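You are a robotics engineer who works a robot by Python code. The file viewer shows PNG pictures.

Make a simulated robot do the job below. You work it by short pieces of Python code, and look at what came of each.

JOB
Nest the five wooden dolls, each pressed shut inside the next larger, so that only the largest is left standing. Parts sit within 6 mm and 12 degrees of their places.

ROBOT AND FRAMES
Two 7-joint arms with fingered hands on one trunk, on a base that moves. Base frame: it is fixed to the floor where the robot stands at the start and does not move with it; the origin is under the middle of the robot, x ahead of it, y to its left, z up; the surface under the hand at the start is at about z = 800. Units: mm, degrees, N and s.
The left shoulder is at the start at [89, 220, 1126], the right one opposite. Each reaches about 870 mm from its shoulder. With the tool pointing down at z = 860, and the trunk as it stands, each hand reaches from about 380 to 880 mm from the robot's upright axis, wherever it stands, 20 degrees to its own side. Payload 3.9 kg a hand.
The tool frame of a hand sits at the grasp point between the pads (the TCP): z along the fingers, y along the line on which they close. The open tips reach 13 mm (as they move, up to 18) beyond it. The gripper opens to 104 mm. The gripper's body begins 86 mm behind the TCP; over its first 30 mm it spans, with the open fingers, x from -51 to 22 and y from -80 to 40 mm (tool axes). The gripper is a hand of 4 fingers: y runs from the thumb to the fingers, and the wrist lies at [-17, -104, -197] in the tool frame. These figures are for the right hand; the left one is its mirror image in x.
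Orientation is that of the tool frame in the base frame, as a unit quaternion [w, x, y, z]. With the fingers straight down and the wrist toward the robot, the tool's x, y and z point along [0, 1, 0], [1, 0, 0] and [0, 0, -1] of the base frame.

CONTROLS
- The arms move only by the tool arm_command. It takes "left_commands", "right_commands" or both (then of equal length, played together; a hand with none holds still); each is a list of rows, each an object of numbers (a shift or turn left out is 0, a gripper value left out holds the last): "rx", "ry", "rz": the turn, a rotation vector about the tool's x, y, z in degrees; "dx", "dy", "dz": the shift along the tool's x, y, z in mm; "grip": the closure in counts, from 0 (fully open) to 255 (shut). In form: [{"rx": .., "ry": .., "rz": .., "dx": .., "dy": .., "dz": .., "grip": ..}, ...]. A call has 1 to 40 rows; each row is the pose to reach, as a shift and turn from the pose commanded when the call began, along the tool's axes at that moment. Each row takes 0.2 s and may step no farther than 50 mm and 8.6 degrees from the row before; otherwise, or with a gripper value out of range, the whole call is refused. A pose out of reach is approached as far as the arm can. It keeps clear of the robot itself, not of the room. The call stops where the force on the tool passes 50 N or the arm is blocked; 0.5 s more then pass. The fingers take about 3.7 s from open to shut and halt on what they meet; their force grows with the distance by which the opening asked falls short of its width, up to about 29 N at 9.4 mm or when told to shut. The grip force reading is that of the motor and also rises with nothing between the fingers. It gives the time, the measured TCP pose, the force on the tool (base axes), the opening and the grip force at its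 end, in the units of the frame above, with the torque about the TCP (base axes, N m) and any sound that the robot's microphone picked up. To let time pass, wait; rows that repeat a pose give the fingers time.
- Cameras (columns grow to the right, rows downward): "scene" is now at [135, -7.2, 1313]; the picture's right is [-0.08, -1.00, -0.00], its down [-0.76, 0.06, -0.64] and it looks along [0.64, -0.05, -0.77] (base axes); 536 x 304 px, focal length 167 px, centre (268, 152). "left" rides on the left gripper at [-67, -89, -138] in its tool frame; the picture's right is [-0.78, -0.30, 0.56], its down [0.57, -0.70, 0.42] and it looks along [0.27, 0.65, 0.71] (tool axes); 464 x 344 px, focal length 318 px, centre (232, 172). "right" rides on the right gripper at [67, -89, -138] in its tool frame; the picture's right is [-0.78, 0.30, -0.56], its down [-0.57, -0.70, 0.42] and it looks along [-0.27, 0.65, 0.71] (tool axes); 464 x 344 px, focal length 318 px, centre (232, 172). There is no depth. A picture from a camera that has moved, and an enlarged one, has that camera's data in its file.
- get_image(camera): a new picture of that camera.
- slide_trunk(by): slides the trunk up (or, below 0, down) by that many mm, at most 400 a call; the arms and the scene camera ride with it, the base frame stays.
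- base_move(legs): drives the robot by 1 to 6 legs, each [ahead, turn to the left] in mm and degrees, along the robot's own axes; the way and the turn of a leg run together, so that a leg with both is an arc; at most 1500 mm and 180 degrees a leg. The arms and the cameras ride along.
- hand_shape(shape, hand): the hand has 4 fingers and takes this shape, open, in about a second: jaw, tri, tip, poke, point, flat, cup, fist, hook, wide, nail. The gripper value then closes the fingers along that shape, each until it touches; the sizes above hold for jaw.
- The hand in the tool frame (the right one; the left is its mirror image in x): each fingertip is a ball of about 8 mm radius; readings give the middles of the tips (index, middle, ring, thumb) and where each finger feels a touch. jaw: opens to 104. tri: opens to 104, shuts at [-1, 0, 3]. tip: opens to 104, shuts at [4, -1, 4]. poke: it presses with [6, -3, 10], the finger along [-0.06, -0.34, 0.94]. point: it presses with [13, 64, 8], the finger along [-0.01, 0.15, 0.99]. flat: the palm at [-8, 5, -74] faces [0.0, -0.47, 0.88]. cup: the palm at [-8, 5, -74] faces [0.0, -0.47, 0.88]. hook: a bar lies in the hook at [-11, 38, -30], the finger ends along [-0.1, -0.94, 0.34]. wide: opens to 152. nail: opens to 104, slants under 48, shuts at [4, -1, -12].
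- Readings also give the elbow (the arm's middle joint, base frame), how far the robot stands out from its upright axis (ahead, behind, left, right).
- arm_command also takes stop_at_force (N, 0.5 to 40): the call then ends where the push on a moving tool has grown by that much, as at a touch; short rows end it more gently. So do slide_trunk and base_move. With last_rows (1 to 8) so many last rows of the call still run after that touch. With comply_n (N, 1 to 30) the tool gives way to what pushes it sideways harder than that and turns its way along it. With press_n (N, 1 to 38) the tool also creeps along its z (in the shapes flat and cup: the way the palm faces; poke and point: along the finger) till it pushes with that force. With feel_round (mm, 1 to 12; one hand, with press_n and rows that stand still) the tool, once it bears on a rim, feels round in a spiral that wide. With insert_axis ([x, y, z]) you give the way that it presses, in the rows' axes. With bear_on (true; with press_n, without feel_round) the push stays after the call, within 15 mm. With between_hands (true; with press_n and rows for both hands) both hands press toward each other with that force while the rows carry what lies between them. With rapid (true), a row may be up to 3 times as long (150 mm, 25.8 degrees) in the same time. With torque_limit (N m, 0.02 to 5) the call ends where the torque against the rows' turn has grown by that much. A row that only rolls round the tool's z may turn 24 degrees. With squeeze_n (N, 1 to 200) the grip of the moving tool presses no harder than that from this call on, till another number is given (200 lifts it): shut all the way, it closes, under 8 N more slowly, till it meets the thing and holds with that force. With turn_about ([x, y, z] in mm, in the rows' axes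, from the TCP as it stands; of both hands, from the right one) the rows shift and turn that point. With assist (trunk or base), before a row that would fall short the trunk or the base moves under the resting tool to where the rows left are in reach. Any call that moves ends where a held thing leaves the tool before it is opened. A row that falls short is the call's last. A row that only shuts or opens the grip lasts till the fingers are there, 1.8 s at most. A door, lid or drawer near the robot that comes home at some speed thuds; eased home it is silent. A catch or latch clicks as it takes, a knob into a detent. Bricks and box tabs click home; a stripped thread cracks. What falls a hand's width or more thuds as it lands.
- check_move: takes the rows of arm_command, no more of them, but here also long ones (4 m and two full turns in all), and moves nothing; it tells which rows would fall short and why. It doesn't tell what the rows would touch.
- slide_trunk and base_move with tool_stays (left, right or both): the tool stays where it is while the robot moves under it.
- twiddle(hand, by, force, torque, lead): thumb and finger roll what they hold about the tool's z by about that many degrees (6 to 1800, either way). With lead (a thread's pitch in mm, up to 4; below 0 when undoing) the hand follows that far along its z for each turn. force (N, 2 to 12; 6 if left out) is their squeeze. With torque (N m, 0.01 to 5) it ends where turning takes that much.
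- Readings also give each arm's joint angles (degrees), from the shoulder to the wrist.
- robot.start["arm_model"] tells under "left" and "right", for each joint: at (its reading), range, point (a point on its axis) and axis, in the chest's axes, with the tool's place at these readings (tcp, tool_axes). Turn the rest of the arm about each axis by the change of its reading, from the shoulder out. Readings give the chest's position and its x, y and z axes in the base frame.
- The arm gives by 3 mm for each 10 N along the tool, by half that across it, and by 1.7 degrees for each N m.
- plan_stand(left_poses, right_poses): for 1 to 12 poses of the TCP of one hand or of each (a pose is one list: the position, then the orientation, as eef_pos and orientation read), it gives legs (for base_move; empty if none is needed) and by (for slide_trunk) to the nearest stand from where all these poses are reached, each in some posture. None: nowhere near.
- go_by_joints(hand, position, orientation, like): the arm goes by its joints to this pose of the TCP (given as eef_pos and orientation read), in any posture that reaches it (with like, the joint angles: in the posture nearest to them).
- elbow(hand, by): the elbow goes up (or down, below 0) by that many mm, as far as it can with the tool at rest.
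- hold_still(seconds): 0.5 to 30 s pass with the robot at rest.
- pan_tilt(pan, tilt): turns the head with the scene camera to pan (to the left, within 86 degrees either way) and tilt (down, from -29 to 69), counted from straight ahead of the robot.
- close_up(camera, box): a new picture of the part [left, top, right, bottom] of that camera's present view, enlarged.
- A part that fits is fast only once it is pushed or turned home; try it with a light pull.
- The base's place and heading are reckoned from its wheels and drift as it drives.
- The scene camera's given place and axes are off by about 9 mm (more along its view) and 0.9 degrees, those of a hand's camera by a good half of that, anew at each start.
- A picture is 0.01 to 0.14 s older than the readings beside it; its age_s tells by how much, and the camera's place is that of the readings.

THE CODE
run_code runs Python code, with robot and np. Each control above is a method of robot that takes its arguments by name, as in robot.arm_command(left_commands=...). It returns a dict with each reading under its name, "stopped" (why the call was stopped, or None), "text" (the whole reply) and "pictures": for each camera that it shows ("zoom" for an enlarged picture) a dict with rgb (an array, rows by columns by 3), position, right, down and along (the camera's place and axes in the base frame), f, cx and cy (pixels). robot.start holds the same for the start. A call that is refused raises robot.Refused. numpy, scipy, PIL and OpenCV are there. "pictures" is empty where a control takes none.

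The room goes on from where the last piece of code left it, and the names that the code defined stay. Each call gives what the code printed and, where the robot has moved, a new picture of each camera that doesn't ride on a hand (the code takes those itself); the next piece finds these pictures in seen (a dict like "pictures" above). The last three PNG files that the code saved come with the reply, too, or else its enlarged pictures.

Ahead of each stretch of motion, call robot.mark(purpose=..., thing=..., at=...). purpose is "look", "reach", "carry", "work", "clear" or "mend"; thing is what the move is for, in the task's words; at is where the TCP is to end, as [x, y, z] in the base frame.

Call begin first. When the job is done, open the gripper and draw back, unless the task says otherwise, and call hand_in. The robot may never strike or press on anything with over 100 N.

Request:
begin()

```text
The code runs in /workdir/runs/start0.
t: 0.0
left_eef_pos: [539.1, 87.3, 1106.6]
left_orientation: [0.0, 0.707, 0.707, 0.001]
left_contact_force: [-0.8, 0.2, 0.3]
left_ft_torque: [-0.01, 0.05, -0.03]
left_width: 103.6
left_finger_force: 0.1
left_shape: jaw
left_fingertips: [[-11.8, 58.8, 3.1], [11.6, 60.0, 3.3], [35.3, 59.9, -0.1], [0.1, -60.8, 0.8]]
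left_joint angles: [64.6, 43.0, -30.0, 121.8, 53.5, -115.2, 64.7]
left_elbow: [341.1, 353.2, 1072.7]
right_eef_pos: [507.3, -330.3, 1097.3]
right_orientation: [-0.001, 0.708, 0.706, 0.0]
right_contact_force: [-0.2, 0.0, 0.3]
right_ft_torque: [-0.03, -0.04, 0.03]
right_width: 103.6
right_finger_force: 0.0
right_shape: jaw
right_fingertips: [[12.3, 58.7, 3.0], [-11.3, 60.2, 4.3], [-34.8, 59.1, 0.4], [0.0, -59.4, -0.1]]
right_joint angles: [47.4, 115.3, -27.4, 128.2, 97.3, -63.2, 42.3]
right_elbow: [83.0, -484.6, 1240.7]
trunk travel left (down, up): [-567.0, 373.0]
robot x, y, heading: [0.8, -1.8, 0.2]
stands out: [615.0, 235.0, 430.0, 565.0]
chest position: [0.5, -0.8, 1113.9]
chest axes: [[1.0, 0.0, -0.0002], [0.0, 1.0, 0.0001], [0.0002, -0.0001, 1.0]]
head pan, tilt: [-4.8, 50.1]
at 0 s; pictures: scene
```

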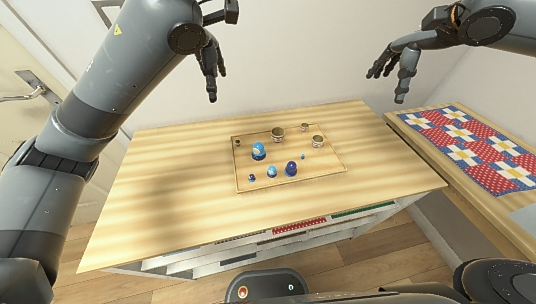

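```python
from PIL import Image
import json
def save(p,name,scale=1):
    im=Image.fromarray(np.asarray(p['rgb']).astype('uint8'))
    if scale!=1: im=im.resize((int(im.width*scale),int(im.height*scale)),Image.LANCZOS)
    im.save(name)
def info(p): 
    return {k:(np.round(v,4).tolist() if k!='rgb' else np.shape(v)) for k,v in p.items() if not isinstance(v,str)}
print(robot.start.keys())
print(info(robot.start['pictures']['scene']))
r=robot.close_up(camera='scene',box=[220,110,360,200])
print(r['text']); z0=r['pictures']['zoom']; print(info(z0)); save(z0,'a.png',2)
for c in ['left','right']:
    r=robot.get_image(camera=c); p=r['pictures'][c]; print(info(p)); save(p,c+'.png',2)
    globals()['p0'+c]=p
print(robot.start['arm_model'])
```

```text
dict_keys(['stopped', 'text', 't', 'left_eef_pos', 'left_orientation', 'left_contact_force', 'left_ft_torque', 'left_width', 'left_finger_force', 'left_shape', 'left_fingertips', 'left_joint angles', 'left_elbow', 'right_eef_pos', 'right_orientation', 'right_contact_force', 'right_ft_torque', 'right_width', 'right_finger_force', 'right_shape', 'right_fingertips', 'right_joint angles', 'right_elbow', 'trunk travel left (down, up)', 'robot x, y, heading', 'stands out', 'chest position', 'chest axes', 'head pan, tilt', 'pictures', 'arm_model'])
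{'position': [135.0, -7.2, 1313.0], 'right': [-0.0833, -0.9965, -0.0001], 'down': [-0.7644, 0.0639, -0.6416], 'along': [0.6394, -0.0534, -0.7671], 'f': 167.0, 'cx': 268.0, 'cy': 152.0, 'age_s': 0.037, 'rgb': (304, 536, 3)}
3.38 times; it has an f, cx and cy of its own
{'position': [135.0, -7.2, 1313.0], 'right': [-0.0833, -0.9965, -0.0001], 'down': [-0.7644, 0.0639, -0.6416], 'along': [0.6394, -0.0534, -0.7671], 'f': 564.1, 'cx': 193.7, 'cy': 141.9, 'age_s': 0.037, 'rgb': (304, 536, 3)}
{'position': [448.0, 21.9, 1242.0], 'right': [-0.2949, -0.7755, -0.5582], 'down': [-0.7025, 0.572, -0.4235], 'along': [0.6478, 0.2673, -0.7134], 'f': 317.8, 'cx': 232.0, 'cy': 172.0, 'age_s': 0.034, 'rgb': (344, 464, 3)}
{'position': [418.4, -264.1, 1237.3], 'right': [0.2944, -0.7764, 0.5572], 'down': [-0.7026, -0.5711, -0.4244], 'along': [0.6477, -0.2666, -0.7137], 'f': 317.8, 'cx': 232.0, 'cy': 172.0, 'age_s': 0.037, 'rgb': (344, 464, 3)}
{'left': {'at': [64.65, 42.97, -30.04, 121.8, 53.53, -115.17, 64.66], 'range': [[-66.0, 170.0], [-23.0, 147.0], [-147.0, 147.0], [2.0, 144.0], [-164.0, 164.0], [-115.0, 115.0], [-172.0, 172.0]], 'point': [[69.8, 153.6, 0.1], [88.4, 219.7, 11.3], [159.0, 265.6, -9.5], [340.6, 353.9, -42.4], [375.9, 268.1, 22.3], [432.7, 104.9, 188.5], [465.8, 104.9, 144.6]], 'axis': [[0.0, -0.9554, -0.2954], [0.428, -0.267, 0.8634], [-0.8138, -0.5294, 0.2397], [0.126, -0.5635, -0.8165], [-0.0533, 0.818, -0.5728], [-0.7218, -0.428, -0.544], [-0.6019, 0.0, 0.7986]], 'slides': [False, False, False, False, False, False, False], 'tcp': [537.2, 88.0, -8.1], 'tool_axes': [[0.0, 1.0, 0.0], [1.0, 0.0, 0.0001], [0.0001, 0.0, -1.0]]}, 'right': {'at': [47.37, 115.26, -27.37, 128.18, 97.33, -63.16, 42.32], 'range': [[-66.0, 170.0], [-23.0, 147.0], [-147.0, 147.0], [2.0, 144.0], [-164.0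, 164.0], [-115.0, 115.0], [-172.0, 172.0]], 'point': [[69.8, -153.5, 0.1], [84.9, -221.0, 6.4], [76.0, -300.6, 39.7], [82.9, -485.2, 127.7], [185.0, -440.6, 147.2], [403.4, -347.4, 180.7], [436.5, -347.4, 136.7]], 'axis': [[0.0, -0.9553, 0.2956], [-0.6771, -0.2175, -0.703], [-0.1033, -0.9178, 0.3834], [-0.3357, 0.395, 0.8551], [0.7998, 0.5991, 0.0373], [0.5364, -0.7412, 0.4037], [0.6016, 0.0002, -0.7988]], 'slides': [False, False, False, False, False, False, False], 'tcp': [507.8, -330.4, -15.9], 'tool_axes': [[0.002, 1.0, 0.0018], [1.0, -0.002, -0.0003], [-0.0003, 0.0018, -1.0]]}}
at 0 s; pictures: a.png, left.png, right.png
```

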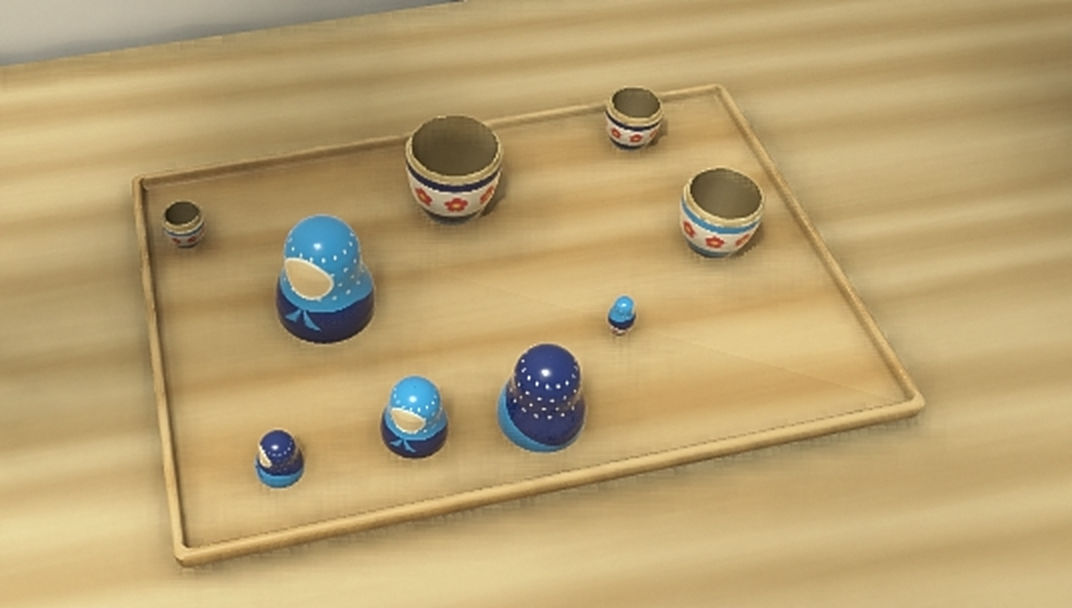

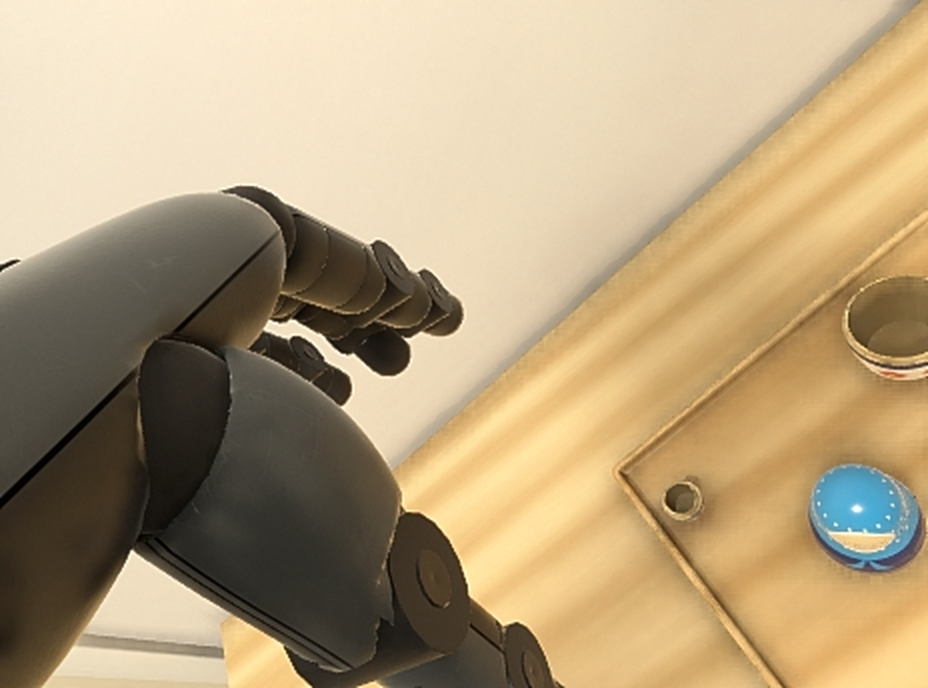

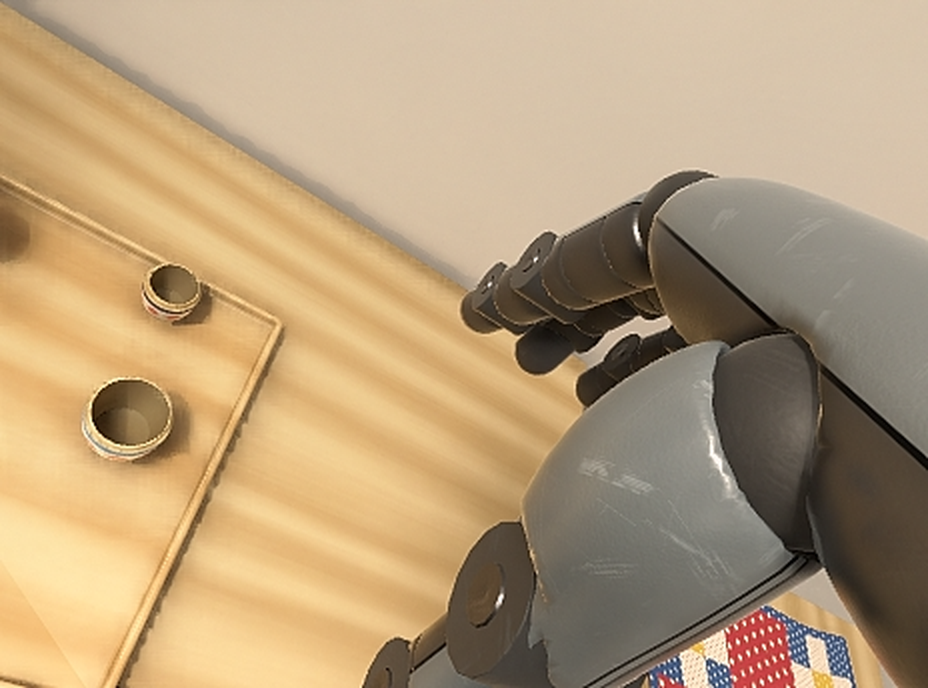

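```python
def zoom(cam,cx,cy,w=89.3,h=50.6):
    r=robot.close_up(camera=cam,box=[cx-w/2,cy-h/2,cx+w/2,cy+h/2]); return r['pictures']['zoom']
Z={}
for n,(cx,cy) in dict(a=(260,143),b=(305,143),c=(273,168)).items():
    Z[n]=zoom('scene',cx,cy,70,40); print(info(Z[n])); save(Z[n],'z'+n+'.png',3)
```

```text
{'position': [135.0, -7.2, 1313.0], 'right': [-0.0833, -0.9965, -0.0001], 'down': [-0.7644, 0.0639, -0.6416], 'along': [0.6394, -0.0534, -0.7671], 'f': 1269.3, 'cx': 328.8, 'cy': 220.4, 'age_s': 0.037, 'rgb': (304, 536, 3)}
{'position': [135.0, -7.2, 1313.0], 'right': [-0.0833, -0.9965, -0.0001], 'down': [-0.7644, 0.0639, -0.6416], 'along': [0.6394, -0.0534, -0.7671], 'f': 1269.3, 'cx': -13.2, 'cy': 220.4, 'age_s': 0.037, 'rgb': (304, 536, 3)}
{'position': [135.0, -7.2, 1313.0], 'right': [-0.0833, -0.9965, -0.0001], 'down': [-0.7644, 0.0639, -0.6416], 'along': [0.6394, -0.0534, -0.7671], 'f': 1269.3, 'cx': 230.0, 'cy': 30.4, 'age_s': 0.037, 'rgb': (304, 536, 3)}
at 0 s; pictures: za.png, zb.png, zc.png
```

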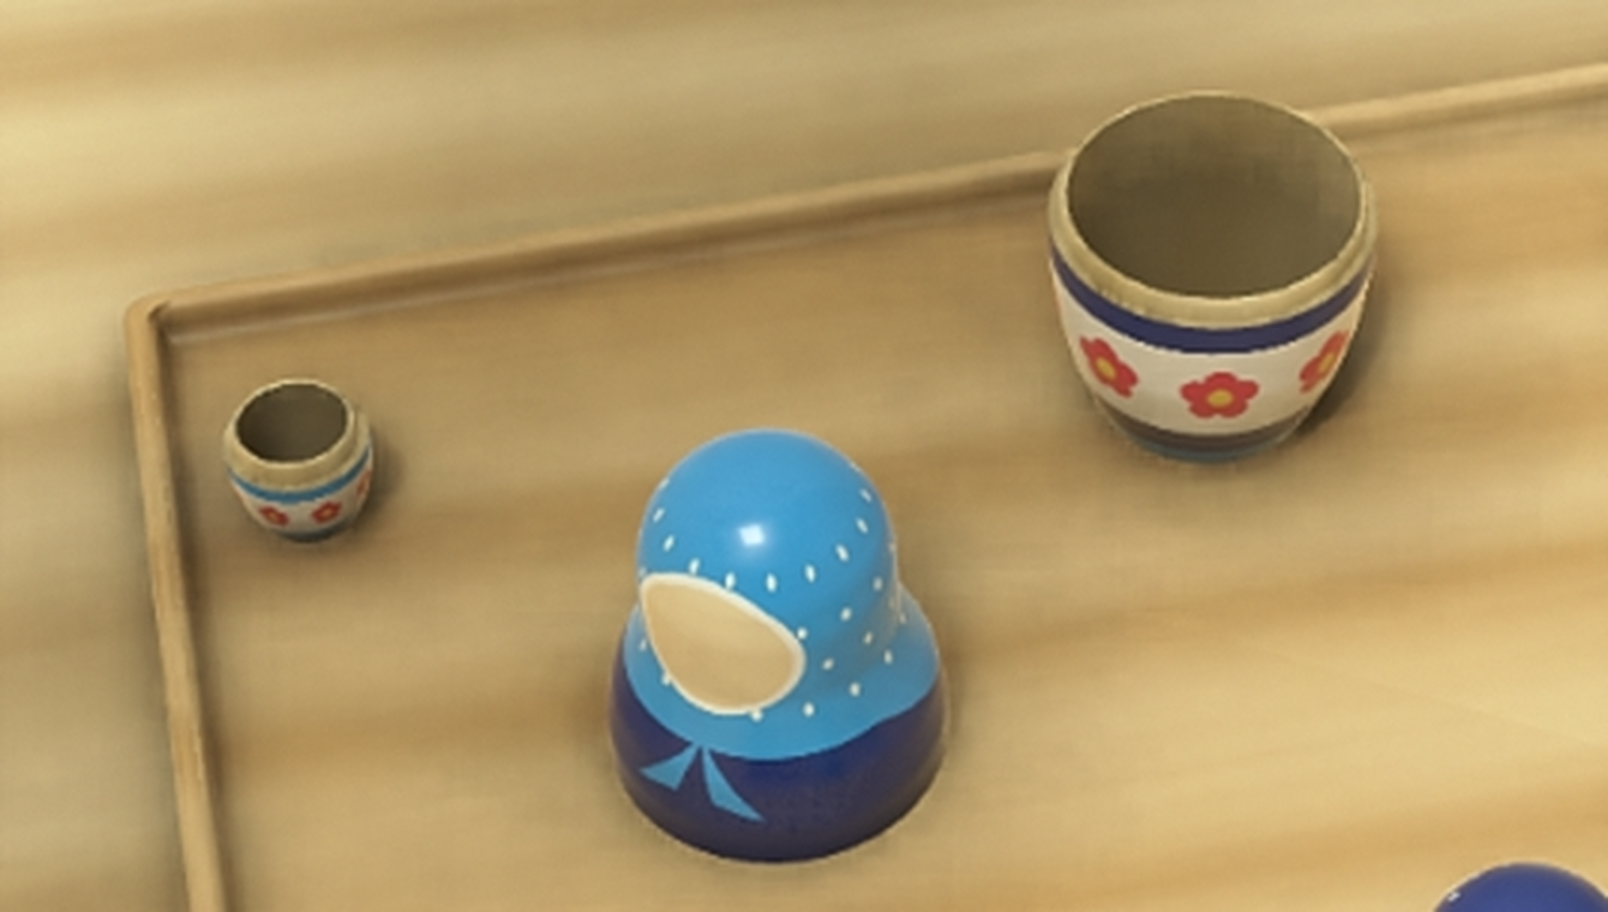

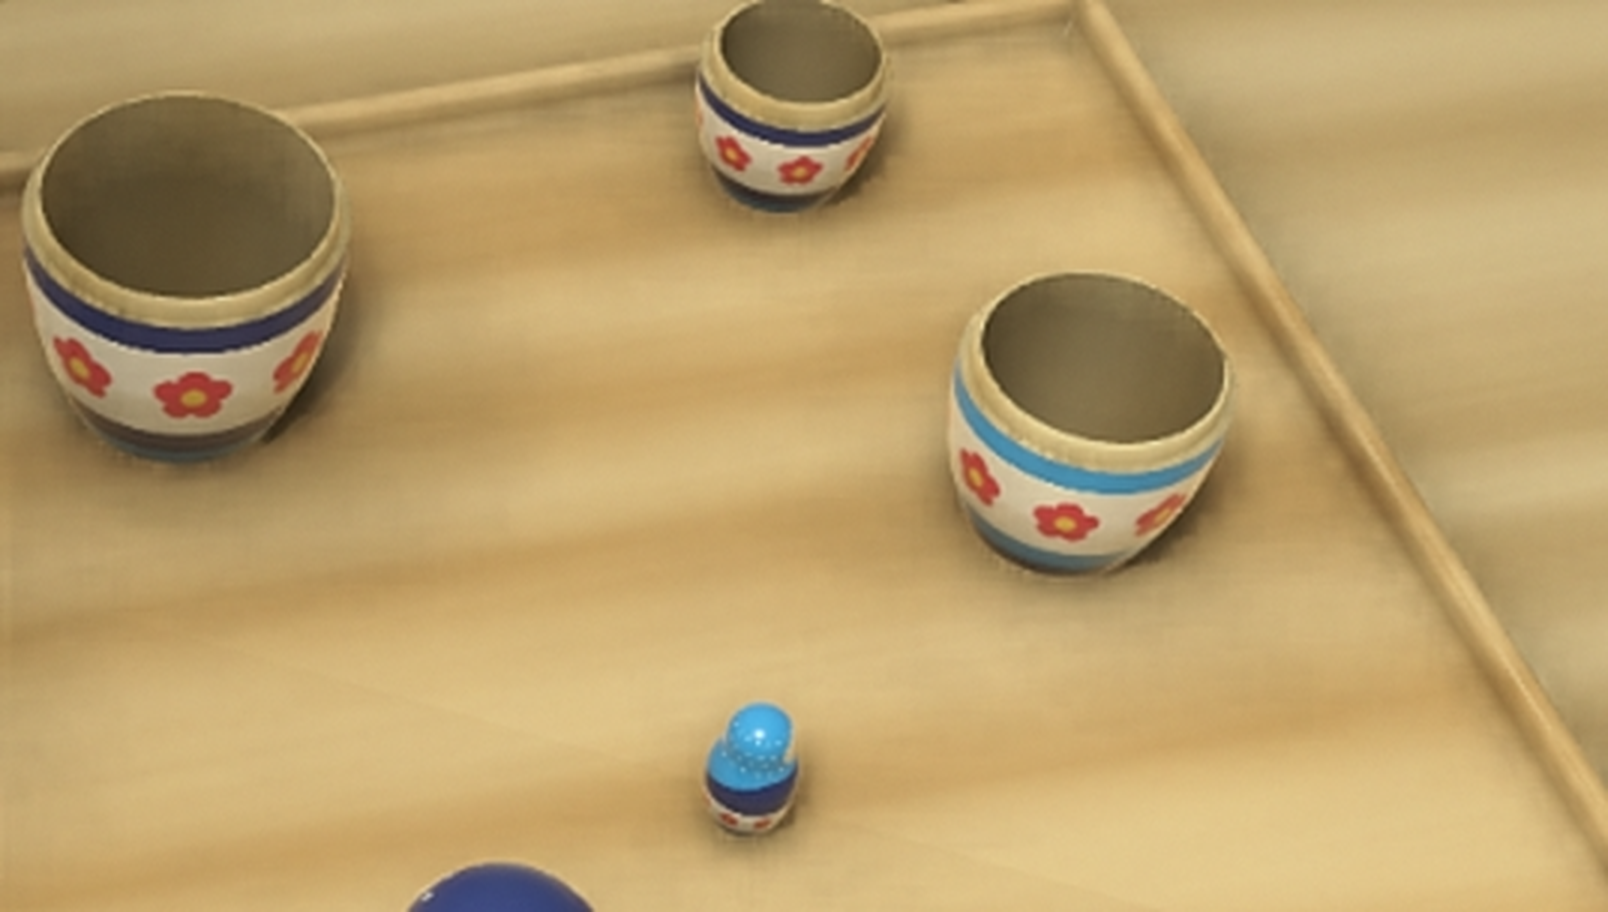

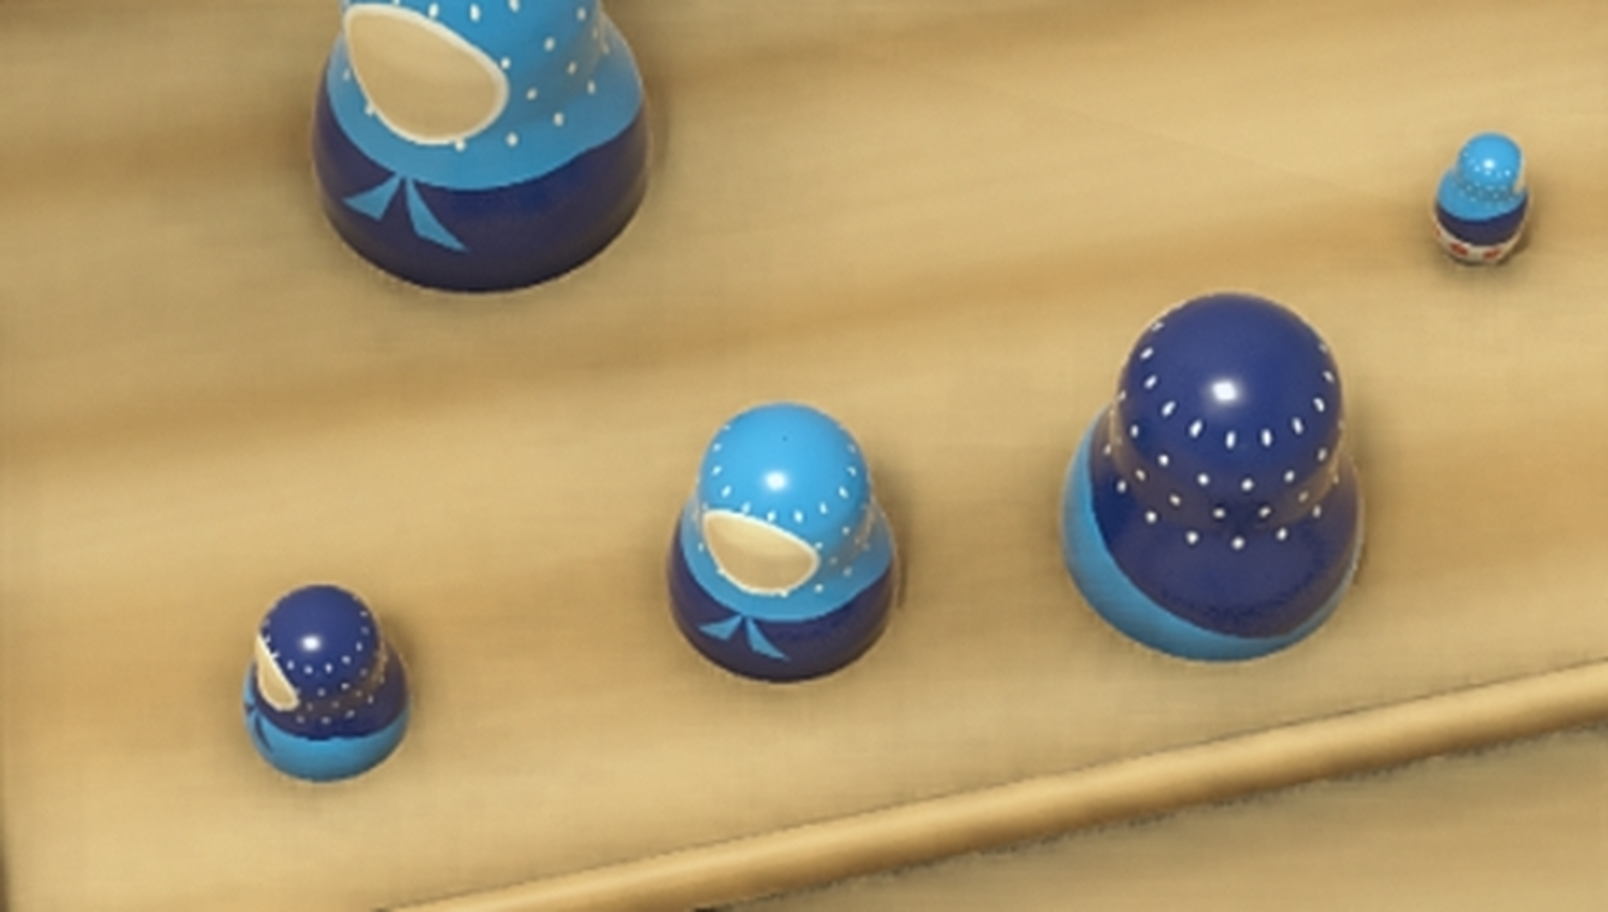

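```python
def ray(p,u,v):
    d=np.array(p['along'])+np.array(p['right'])*(u-p['cx'])/p['f']+np.array(p['down'])*(v-p['cy'])/p['f']
    return np.array(p['position'],float),d/np.linalg.norm(d)
def atz(p,u,v,z):
    o,d=ray(p,u,v); return o+d*(z-o[2])/d[2]
def proj(p,X):
    X=np.asarray(X,float)-np.array(p['position'])
    a=X@np.array(p['along'])
    return np.stack([p['cx']+p['f']*(X@np.array(p['right']))/a,p['cy']+p['f']*(X@np.array(p['down']))/a],-1)
def tri(*rs):
    A=np.zeros((3,3));b=np.zeros(3)
    for o,d in rs:
        M=np.eye(3)-np.outer(d,d);A+=M;b+=M@o
    x=np.linalg.solve(A,b)
    return x,[round(float(np.linalg.norm(np.cross(x-o,d))),1) for o,d in rs]
print('B4',tri(ray(Z['a'],293/3,421/3),ray(p0left,680/2,498/2)))
print('B3',tri(ray(Z['b'],801/3,48/3),ray(p0right,174/2,285/2)))
print('B2',tri(ray(Z['b'],1104/3,358/3),ray(p0right,129/2,412/2)))
print('cornerL',tri(ray(Z['a'],143/3,310/3),ray(p0left,619/2,470/2)))
print('cornerR',tri(ray(z0,718/2,88/2),ray(p0right,280/2,320/2)))
Z['l1']=zoom('left',400,230,130,96); save(Z['l1'],'zl1.png',2.5)
Z['l2']=zoom('left',430,170,80,60); save(Z['l2'],'zl2.png',2.5)
Z['r1']=zoom('right',80,182,150,111); save(Z['r1'],'zr1.png',2.5)
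```

```text
B4 (array([602.77374932,  77.80485428, 829.54467889]), [2.5, 2.5])
B3 (array([ 660.32579522, -206.01149327,  846.29389016]), [1.8, 1.8])
B2 (array([ 568.88425433, -235.51015071,  854.52929158]), [1.5, 1.5])
cornerL (array([647.68482643, 107.96190137, 814.93132315]), [1.6, 1.6])
cornerR (array([ 703.56836047, -275.68134537,  817.29578835]), [2.9, 2.9])
Traceback (most recent call last):
  File "code3", line 22, in <module>
    Z['l1']=zoom('left',400,230,130,96); save(Z['l1'],'zl1.png',2.5)
            ~~~~^^^^^^^^^^^^^^^^^^^^^^^
  File "code2", line 3, in zoom
    r=robot.close_up(camera=cam,box=[cx-w/2,cy-h/2,cx+w/2,cy+h/2]); return r['pictures']['zoom']
Refused: 465.0 is not a number from 0 to 464
at 0 s; pictures: none, as the robot has not moved
```

```python
def zoom(cam,cx,cy,w=89.3,h=None):
    W,H=(536,304) if cam=='scene' else (464,344)
    if h is None: h=w*H/W
    cx=min(max(cx,w/2+.01),W-w/2-.01); cy=min(max(cy,h/2+.01),H-h/2-.01)
    r=robot.close_up(camera=cam,box=[float(cx-w/2),float(cy-h/2),float(cx+w/2),float(cy+h/2)]); return r['pictures']['zoom']
Z['l1']=zoom('left',385,240,156); save(Z['l1'],'zl1.png',2.5)
Z['l2']=zoom('left',430,170,80); save(Z['l2'],'zl2.png',2.5)
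Z['r1']=zoom('right',80,182,150); save(Z['r1'],'zr1.png',2.5)
```

```text
at 0 s; pictures: zl1.png, zl2.png, zr1.png
```

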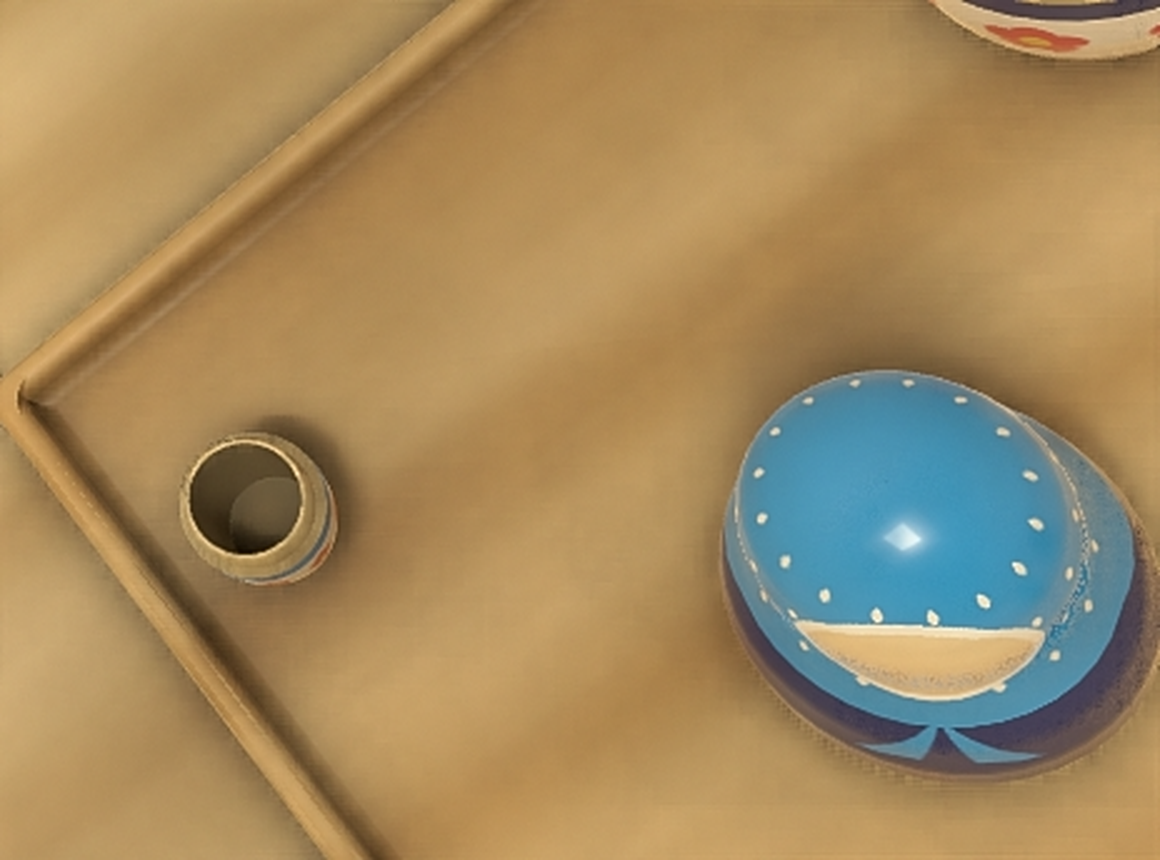

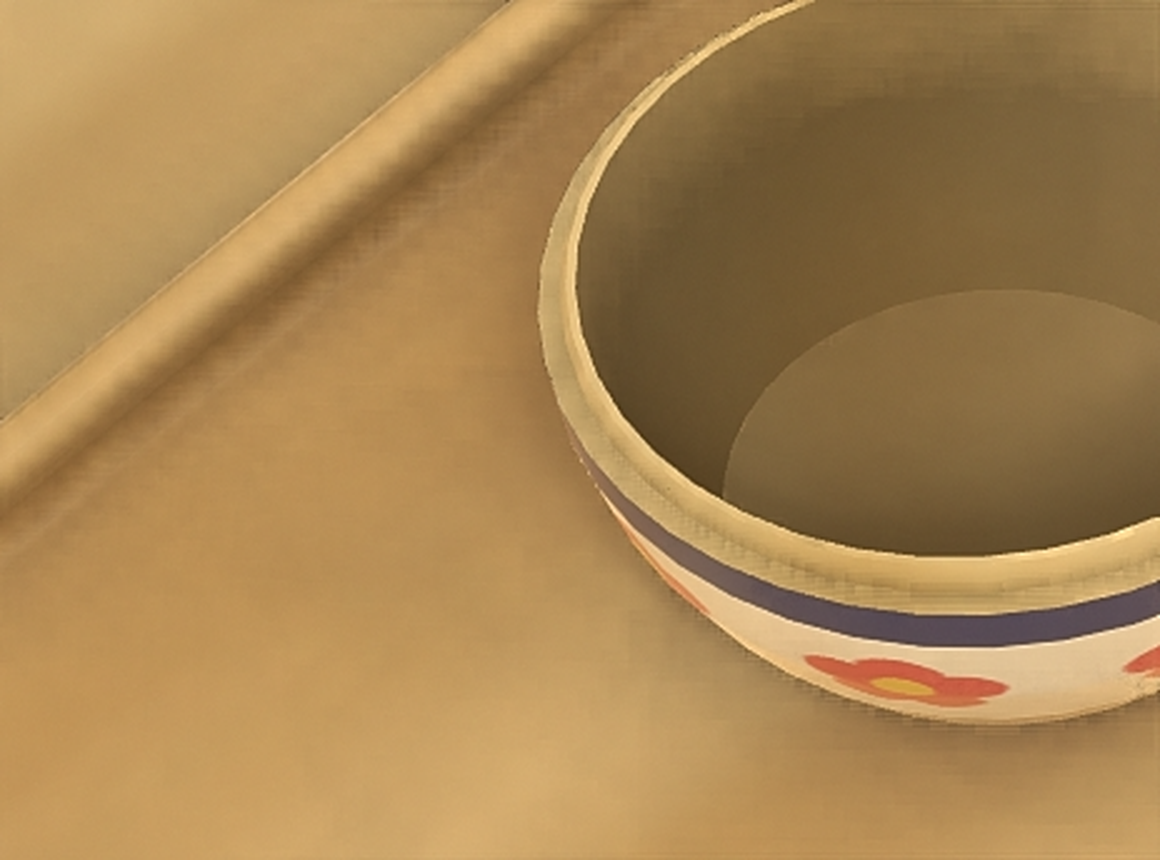

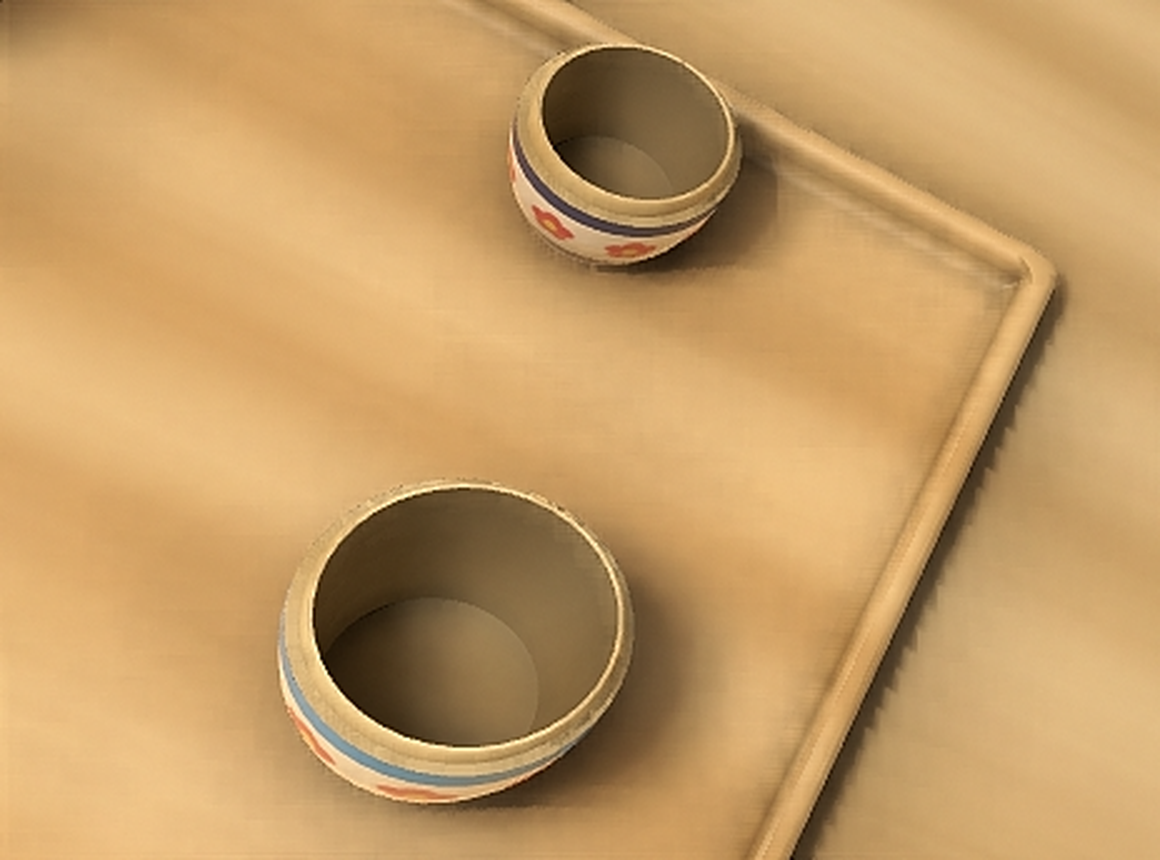

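```python
from scipy import ndimage as ndi, optimize as opt
from scipy.spatial.transform import Rotation as Rot
from PIL import ImageDraw
def gray(p): return np.asarray(p['rgb']).astype(float).mean(2)
def circ(c,r,n=90,a0=0,a1=360):
    a=np.radians(np.linspace(a0,a1,n,endpoint=False)); return np.c_[c[0]+r*np.cos(a),c[1]+r*np.sin(a),np.full(n,c[2])]
def edge_pts(p,c,r,sign=1,w=4,n=90,img=None,a0=0,a1=360,minG=2):
    # edge along outward normal in image; sign=+1: brighter outward
    g=gray(p) if img is None else img
    g=ndi.gaussian_filter(g,0.5)
    P=proj(p,circ(c,r,n,a0,a1)); P2=proj(p,circ(c,r,n,a0+.5,a1+.5)); C=proj(p,c)
    out=[]
    for q,q2 in zip(P,P2):
        t=q2-q;t/=np.linalg.norm(t);nn=np.array([t[1],-t[0]])
        if nn@(q-C)<0: nn=-nn
        s=np.arange(-w,w+.01,.1); xy=q+s[:,None]*nn
        if xy.min()<1 or xy[:,0].max()>g.shape[1]-2 or xy[:,1].max()>g.shape[0]-2: continue
        v=ndi.map_coordinates(g,[xy[:,1]-.5,xy[:,0]-.5],order=1)
        v=ndi.gaussian_filter1d(v,4,mode='nearest')
        d=np.gradient(v)*10*sign;i=np.argmax(d)
        if d[i]>minG and 2<i<len(s)-3: out.append(xy[i])
    return np.array(out)
def backz(p,uv,z): return np.array([atz(p,u,v,z) for u,v in uv])
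def fitc(P):
    x0=np.r_[P[:,:2].mean(0),np.linalg.norm(P[:,:2]-P[:,:2].mean(0),axis=1).mean()]
    s=opt.least_squares(lambda x:np.linalg.norm(P[:,:2]-x[:2],axis=1)-x[2],x0,loss='cauchy',f_scale=.2)
    return s.x,np.abs(s.fun)
def rim(p,c,r,sign=1,ws=(5,3,2),**k):
    c=np.array(c,float)
    for w in ws:
        E=edge_pts(p,c,r,sign,w,**k);x,res=fitc(backz(p,E,c[2]));c[:2]=x[:2];r=x[2]
    ok=res<0.4
    return c,r,E[ok],(ok.sum(),len(ok),round(float(np.median(res)),2))
def draw(p,name,curves=(),pts=(),scale=2.5,crop=None):
    im=Image.fromarray(np.asarray(p['rgb']).astype('uint8'));im=im.resize((int(im.width*scale),int(im.height*scale)),Image.LANCZOS)
    d=ImageDraw.Draw(im)
    for cu in curves:
        q=proj(p,cu)*scale
        for a in q: d.ellipse([a[0]-.8,a[1]-.8,a[0]+.8,a[1]+.8],fill=(0,255,0))
    for E in pts:
        for a in np.asarray(E).reshape(-1,2)*scale: d.ellipse([a[0]-1.2,a[1]-1.2,a[0]+1.2,a[1]+1.2],fill=(255,0,0))
    if crop is not None: im=im.crop([int(v*scale) for v in crop])
    if name: im.save(name)
    return im
np.set_printoptions(precision=2,suppress=True,linewidth=160)
Z['d']=zoom('scene',310,138,70)
OBS=[]
def addrim(name,key,cam,uv,z,r,**k):
    p=Z[key]; c=atz(p,uv[0],uv[1],z); c,r,E,q=rim(p,c,r,**k); print(name,key,c,round(r,2),q); OBS.append(dict(n=name,p=p,cam=cam,E=E,key=key)); return c,r,E
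a=addrim('B4','a','scene',(293/3,421/3),829.5,10)
b=addrim('B1','a','scene',(1215/3,196/3),866,25.5)
addrim('B2','b','scene',(1104/3,358/3),854.5,20)
addrim('B3','d','scene',proj(Z['d'],atz(Z['b'],801/3,48/3,846)),846,14.5)
c=addrim('B4','l1','left',(246/2.5,497/2.5),829.5,9.5)
addrim('B1','l2','left',(920/2.5,270/2.5),866,25.5,ws=(14,6,3,2))
d=addrim('B2','r1','right',(466/2.5,617/2.5),854.5,20)
e=addrim('B3','r1','right',(635/2.5,122/2.5),846,14.5)
draw(Z['a'],'a.png',pts=[a[2],b[2]]);draw(Z['l1'],'b.png',pts=[c[2]]);draw(Z['r1'],'c.png',pts=[d[2],e[2]])
```

```text
B4 a [602.17  75.41 829.5 ] 9.56 (np.int64(90), 90, 0.08)
B1 a [607.58 -85.55 866.  ] 25.03 (np.int64(90), 90, 0.07)
B2 b [ 567.69 -236.15  854.5 ] 20.01 (np.int64(90), 90, 0.09)
B3 d [ 657.92 -206.43  846.  ] 14.67 (np.int64(89), 90, 0.07)
B4 l1 [602.57  80.55 829.5 ] 9.65 (np.int64(90), 90, 0.05)
B1 l2 [614.68 -76.59 866.  ] 24.64 (np.int64(37), 37, 0.14)
B2 r1 [ 571.05 -235.51  854.5 ] 20.36 (np.int64(90), 90, 0.03)
B3 r1 [ 662.89 -204.96  846.  ] 14.99 (np.int64(90), 90, 0.04)
at 0 s; pictures: a.png, b.png, c.png
```

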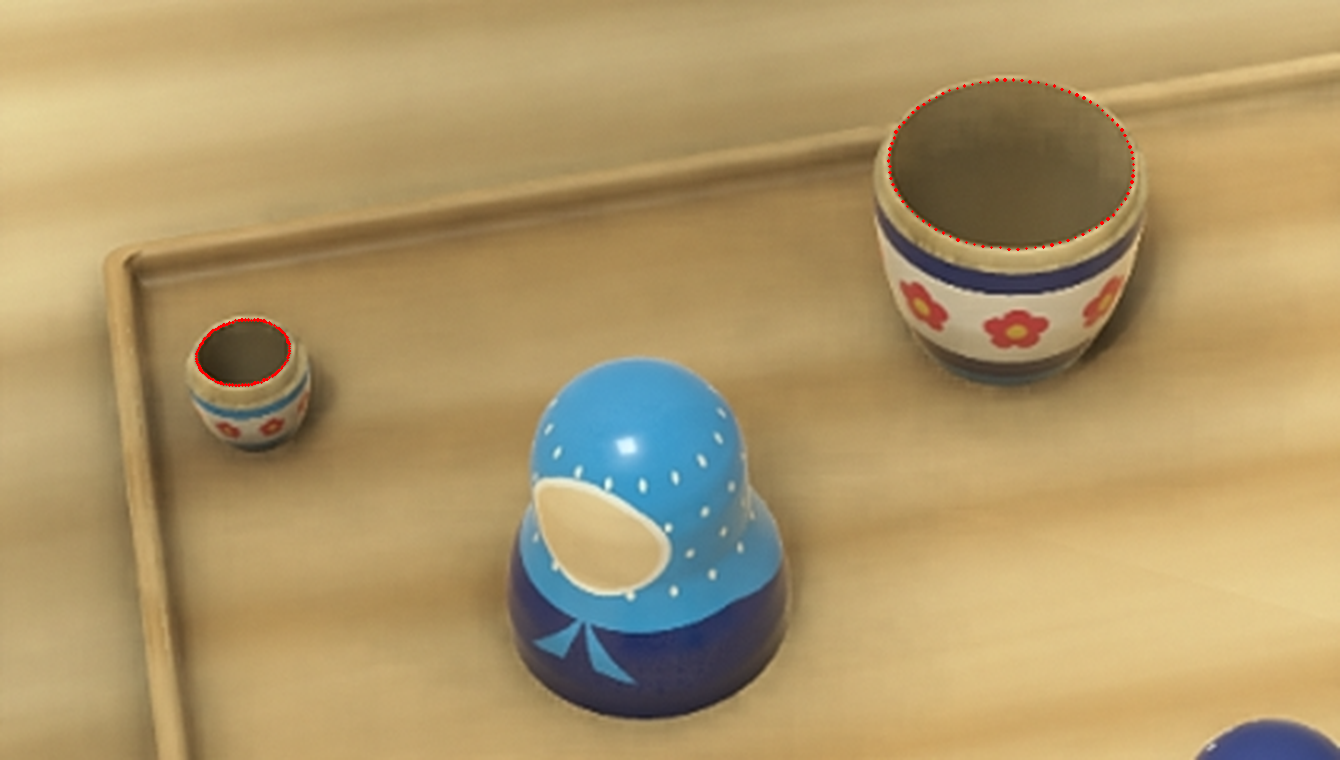

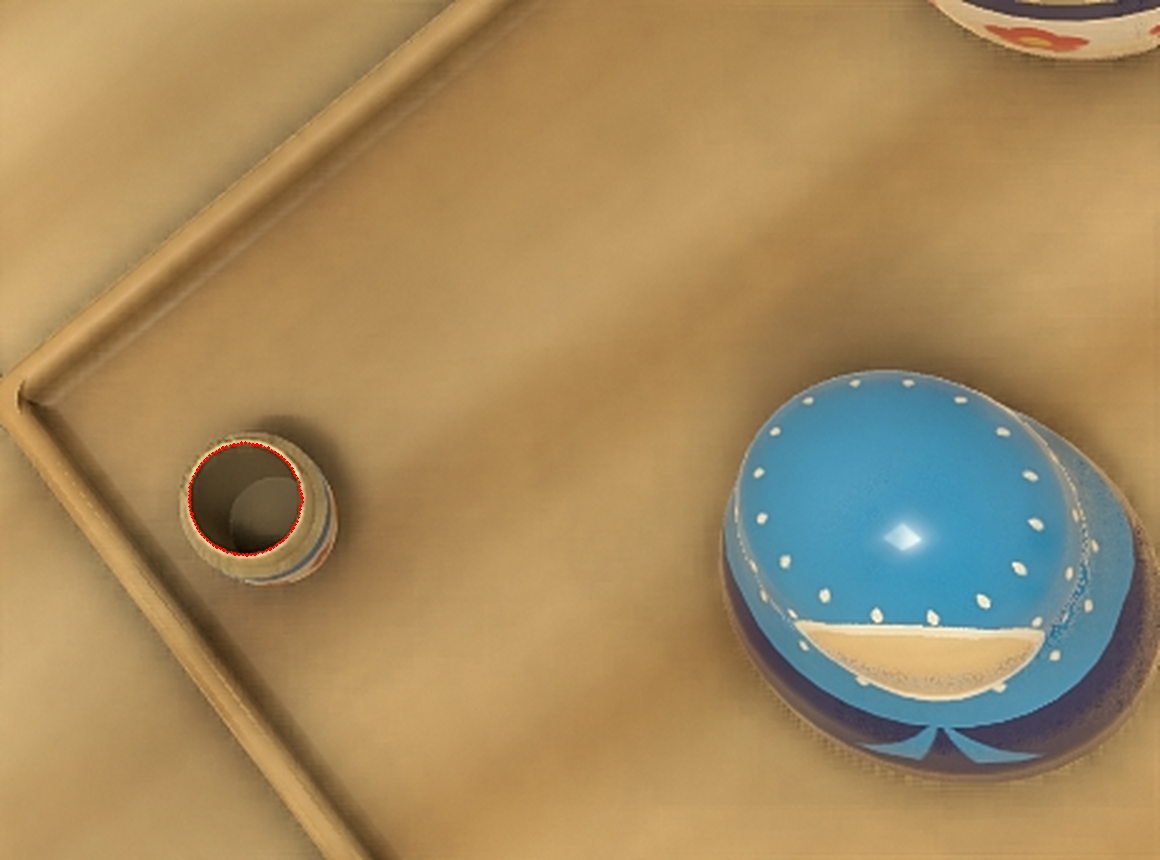

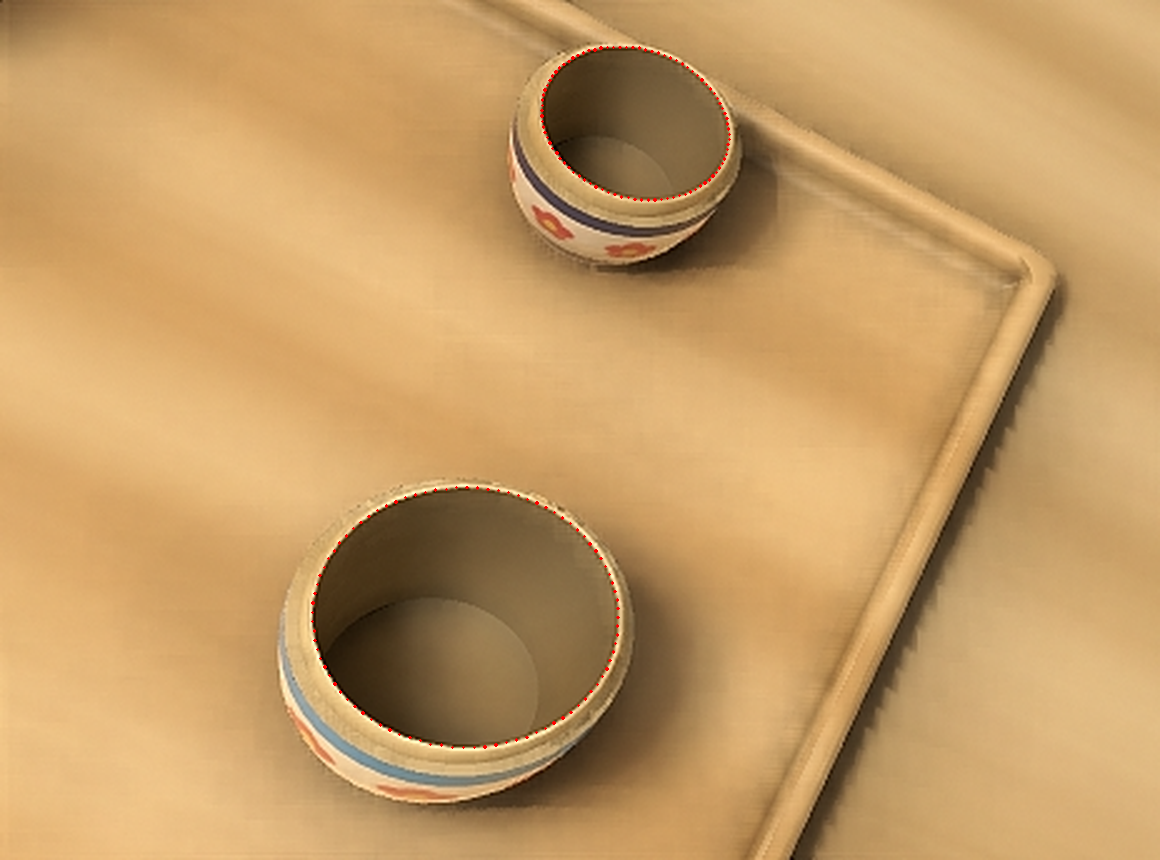

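```python
import cv2
def blue(p):
    a=np.asarray(p['rgb']).astype(float); return (a[...,2]-a[...,0])
def mask_at(p,uv,th=-25):
    m=ndi.gaussian_filter(blue(p),.5)>th
    m=ndi.binary_fill_holes(m);l,n=ndi.label(m);return l==l[int(uv[1]),int(uv[0])]
Z0=805
tops={}
for n,key,uv,r in [('T1','a',(779/3,724/3),28),('T2','c',(1213/3,535/3),23),('T3','c',(783/3,585/3),17.7),('T4','c',(328/3,710/3),12.6)]:
    p=Z[key];c=atz(p,*uv,Z0)
    c,r,E,q=rim(p,c,r,sign=1,img=-blue(p),a0=110,a1=250,ws=(6,3,2))
    print(n,c,r,q);tops[n]=(c,r,E,key)
    m=mask_at(p,uv if n!='T3' else (783/3,650/3))
    sd=ndi.distance_transform_edt(m)-ndi.distance_transform_edt(~m)
    prof=[]
    for h in np.arange(0,90,r/10):
        best=0
        for rr in np.arange(0,32,.1):
            P=proj(p,circ([c[0],c[1],Z0+h],rr,40,180,362))
            if ndi.map_coordinates(sd,[P[:,1]-.5,P[:,0]-.5],order=1).min()<0:break
            best=rr
        prof.append((round(float(h),1),round(float(best),1)))
        if best==0:break
    print(prof)
print('D5 base',atz(Z['b'],748/3,812/3,Z0), 'belly',atz(Z['b'],751/3,779/3,Z0+11),np.linalg.norm(atz(Z['b'],704/3,779/3,Z0+11)-atz(Z['b'],799/3,779/3,Z0+11)))
for h in (22,24,26,28): print(h,atz(Z['b'],760/3,734/3,Z0+h))
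draw(Z['c'],'a.png',curves=[circ(tops[n][0],tops[n][1]) for n in tops])
```

```text
T1 [546.36  -5.9  805.  ] 28.805789725498794 (np.int64(90), 90, 0.04)
[(0.0, 7.3), (2.9, 4.8), (5.8, 2.3), (8.6, 0.0)]
T2 [ 460.32 -116.54  805.  ] 23.376334358105527 (np.int64(90), 90, 0.05)
[(0.0, 17.8), (2.3, 16.8), (4.7, 15.9), (7.0, 15.4), (9.4, 14.4), (11.7, 14.0), (14.0, 13.9), (16.4, 13.7), (18.7, 13.8), (21.0, 14.1), (23.4, 14.5), (25.7, 15.1), (28.1, 15.5), (30.4, 15.8), (32.7, 16.0), (35.1, 16.1), (37.4, 15.9), (39.7, 15.6), (42.1, 14.9), (44.4, 13.8), (46.8, 12.0), (49.1, 10.3), (51.4, 8.5), (53.8, 6.7), (56.1, 4.9), (58.4, 3.2), (60.8, 1.4), (63.1, 0.0)]
T3 [456.7  -48.39 805.  ] 17.83687769418846 (np.int64(85), 90, 0.06)
[(0.0, 16.3), (1.8, 16.5), (3.6, 16.6), (5.4, 16.6), (7.1, 16.7), (8.9, 16.9), (10.7, 16.4), (12.5, 15.9), (14.3, 15.3), (16.1, 14.8), (17.8, 14.3), (19.6, 14.0), (21.4, 13.7), (23.2, 13.5), (25.0, 13.5), (26.8, 13.2), (28.5, 12.9), (30.3, 12.4), (32.1, 11.8), (33.9, 10.8), (35.7, 9.6), (37.5, 8.4), (39.2, 7.1), (41.0, 5.9), (42.8, 4.6), (44.6, 3.4), (46.4, 2.1), (48.2, 0.8), (49.9, 0.0)]
T4 [440.04  22.9  805.  ] 12.502944036755894 (np.int64(90), 90, 0.04)
[(0.0, 8.3), (1.3, 7.9), (2.5, 7.6), (3.8, 7.3), (5.0, 7.2), (6.3, 7.2), (7.5, 7.1), (8.8, 7.2), (10.0, 7.2), (11.3, 7.4), (12.5, 7.6), (13.8, 8.0), (15.0, 8.2), (16.3, 8.5), (17.5, 8.6), (18.8, 8.7), (20.0, 8.6), (21.3, 8.3), (22.5, 7.8), (23.8, 7.1), (25.0, 6.4), (26.3, 5.6), (27.5, 4.8), (28.8, 4.0), (30.0, 3.2), (31.3, 2.4), (32.5, 1.7), (33.8, 0.9), (35.0, 0.1), (36.3, 0.0)]
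D5 base [ 514.4  -171.92  805.  ] belly [ 512.95 -170.34  816.  ] 15.754865553515014
22 [ 513.69 -170.22  827.  ]
24 [ 512.13 -169.55  829.  ]
26 [ 510.57 -168.88  831.  ]
28 [ 509.01 -168.21  833.  ]
at 0 s; pictures: a.png
```

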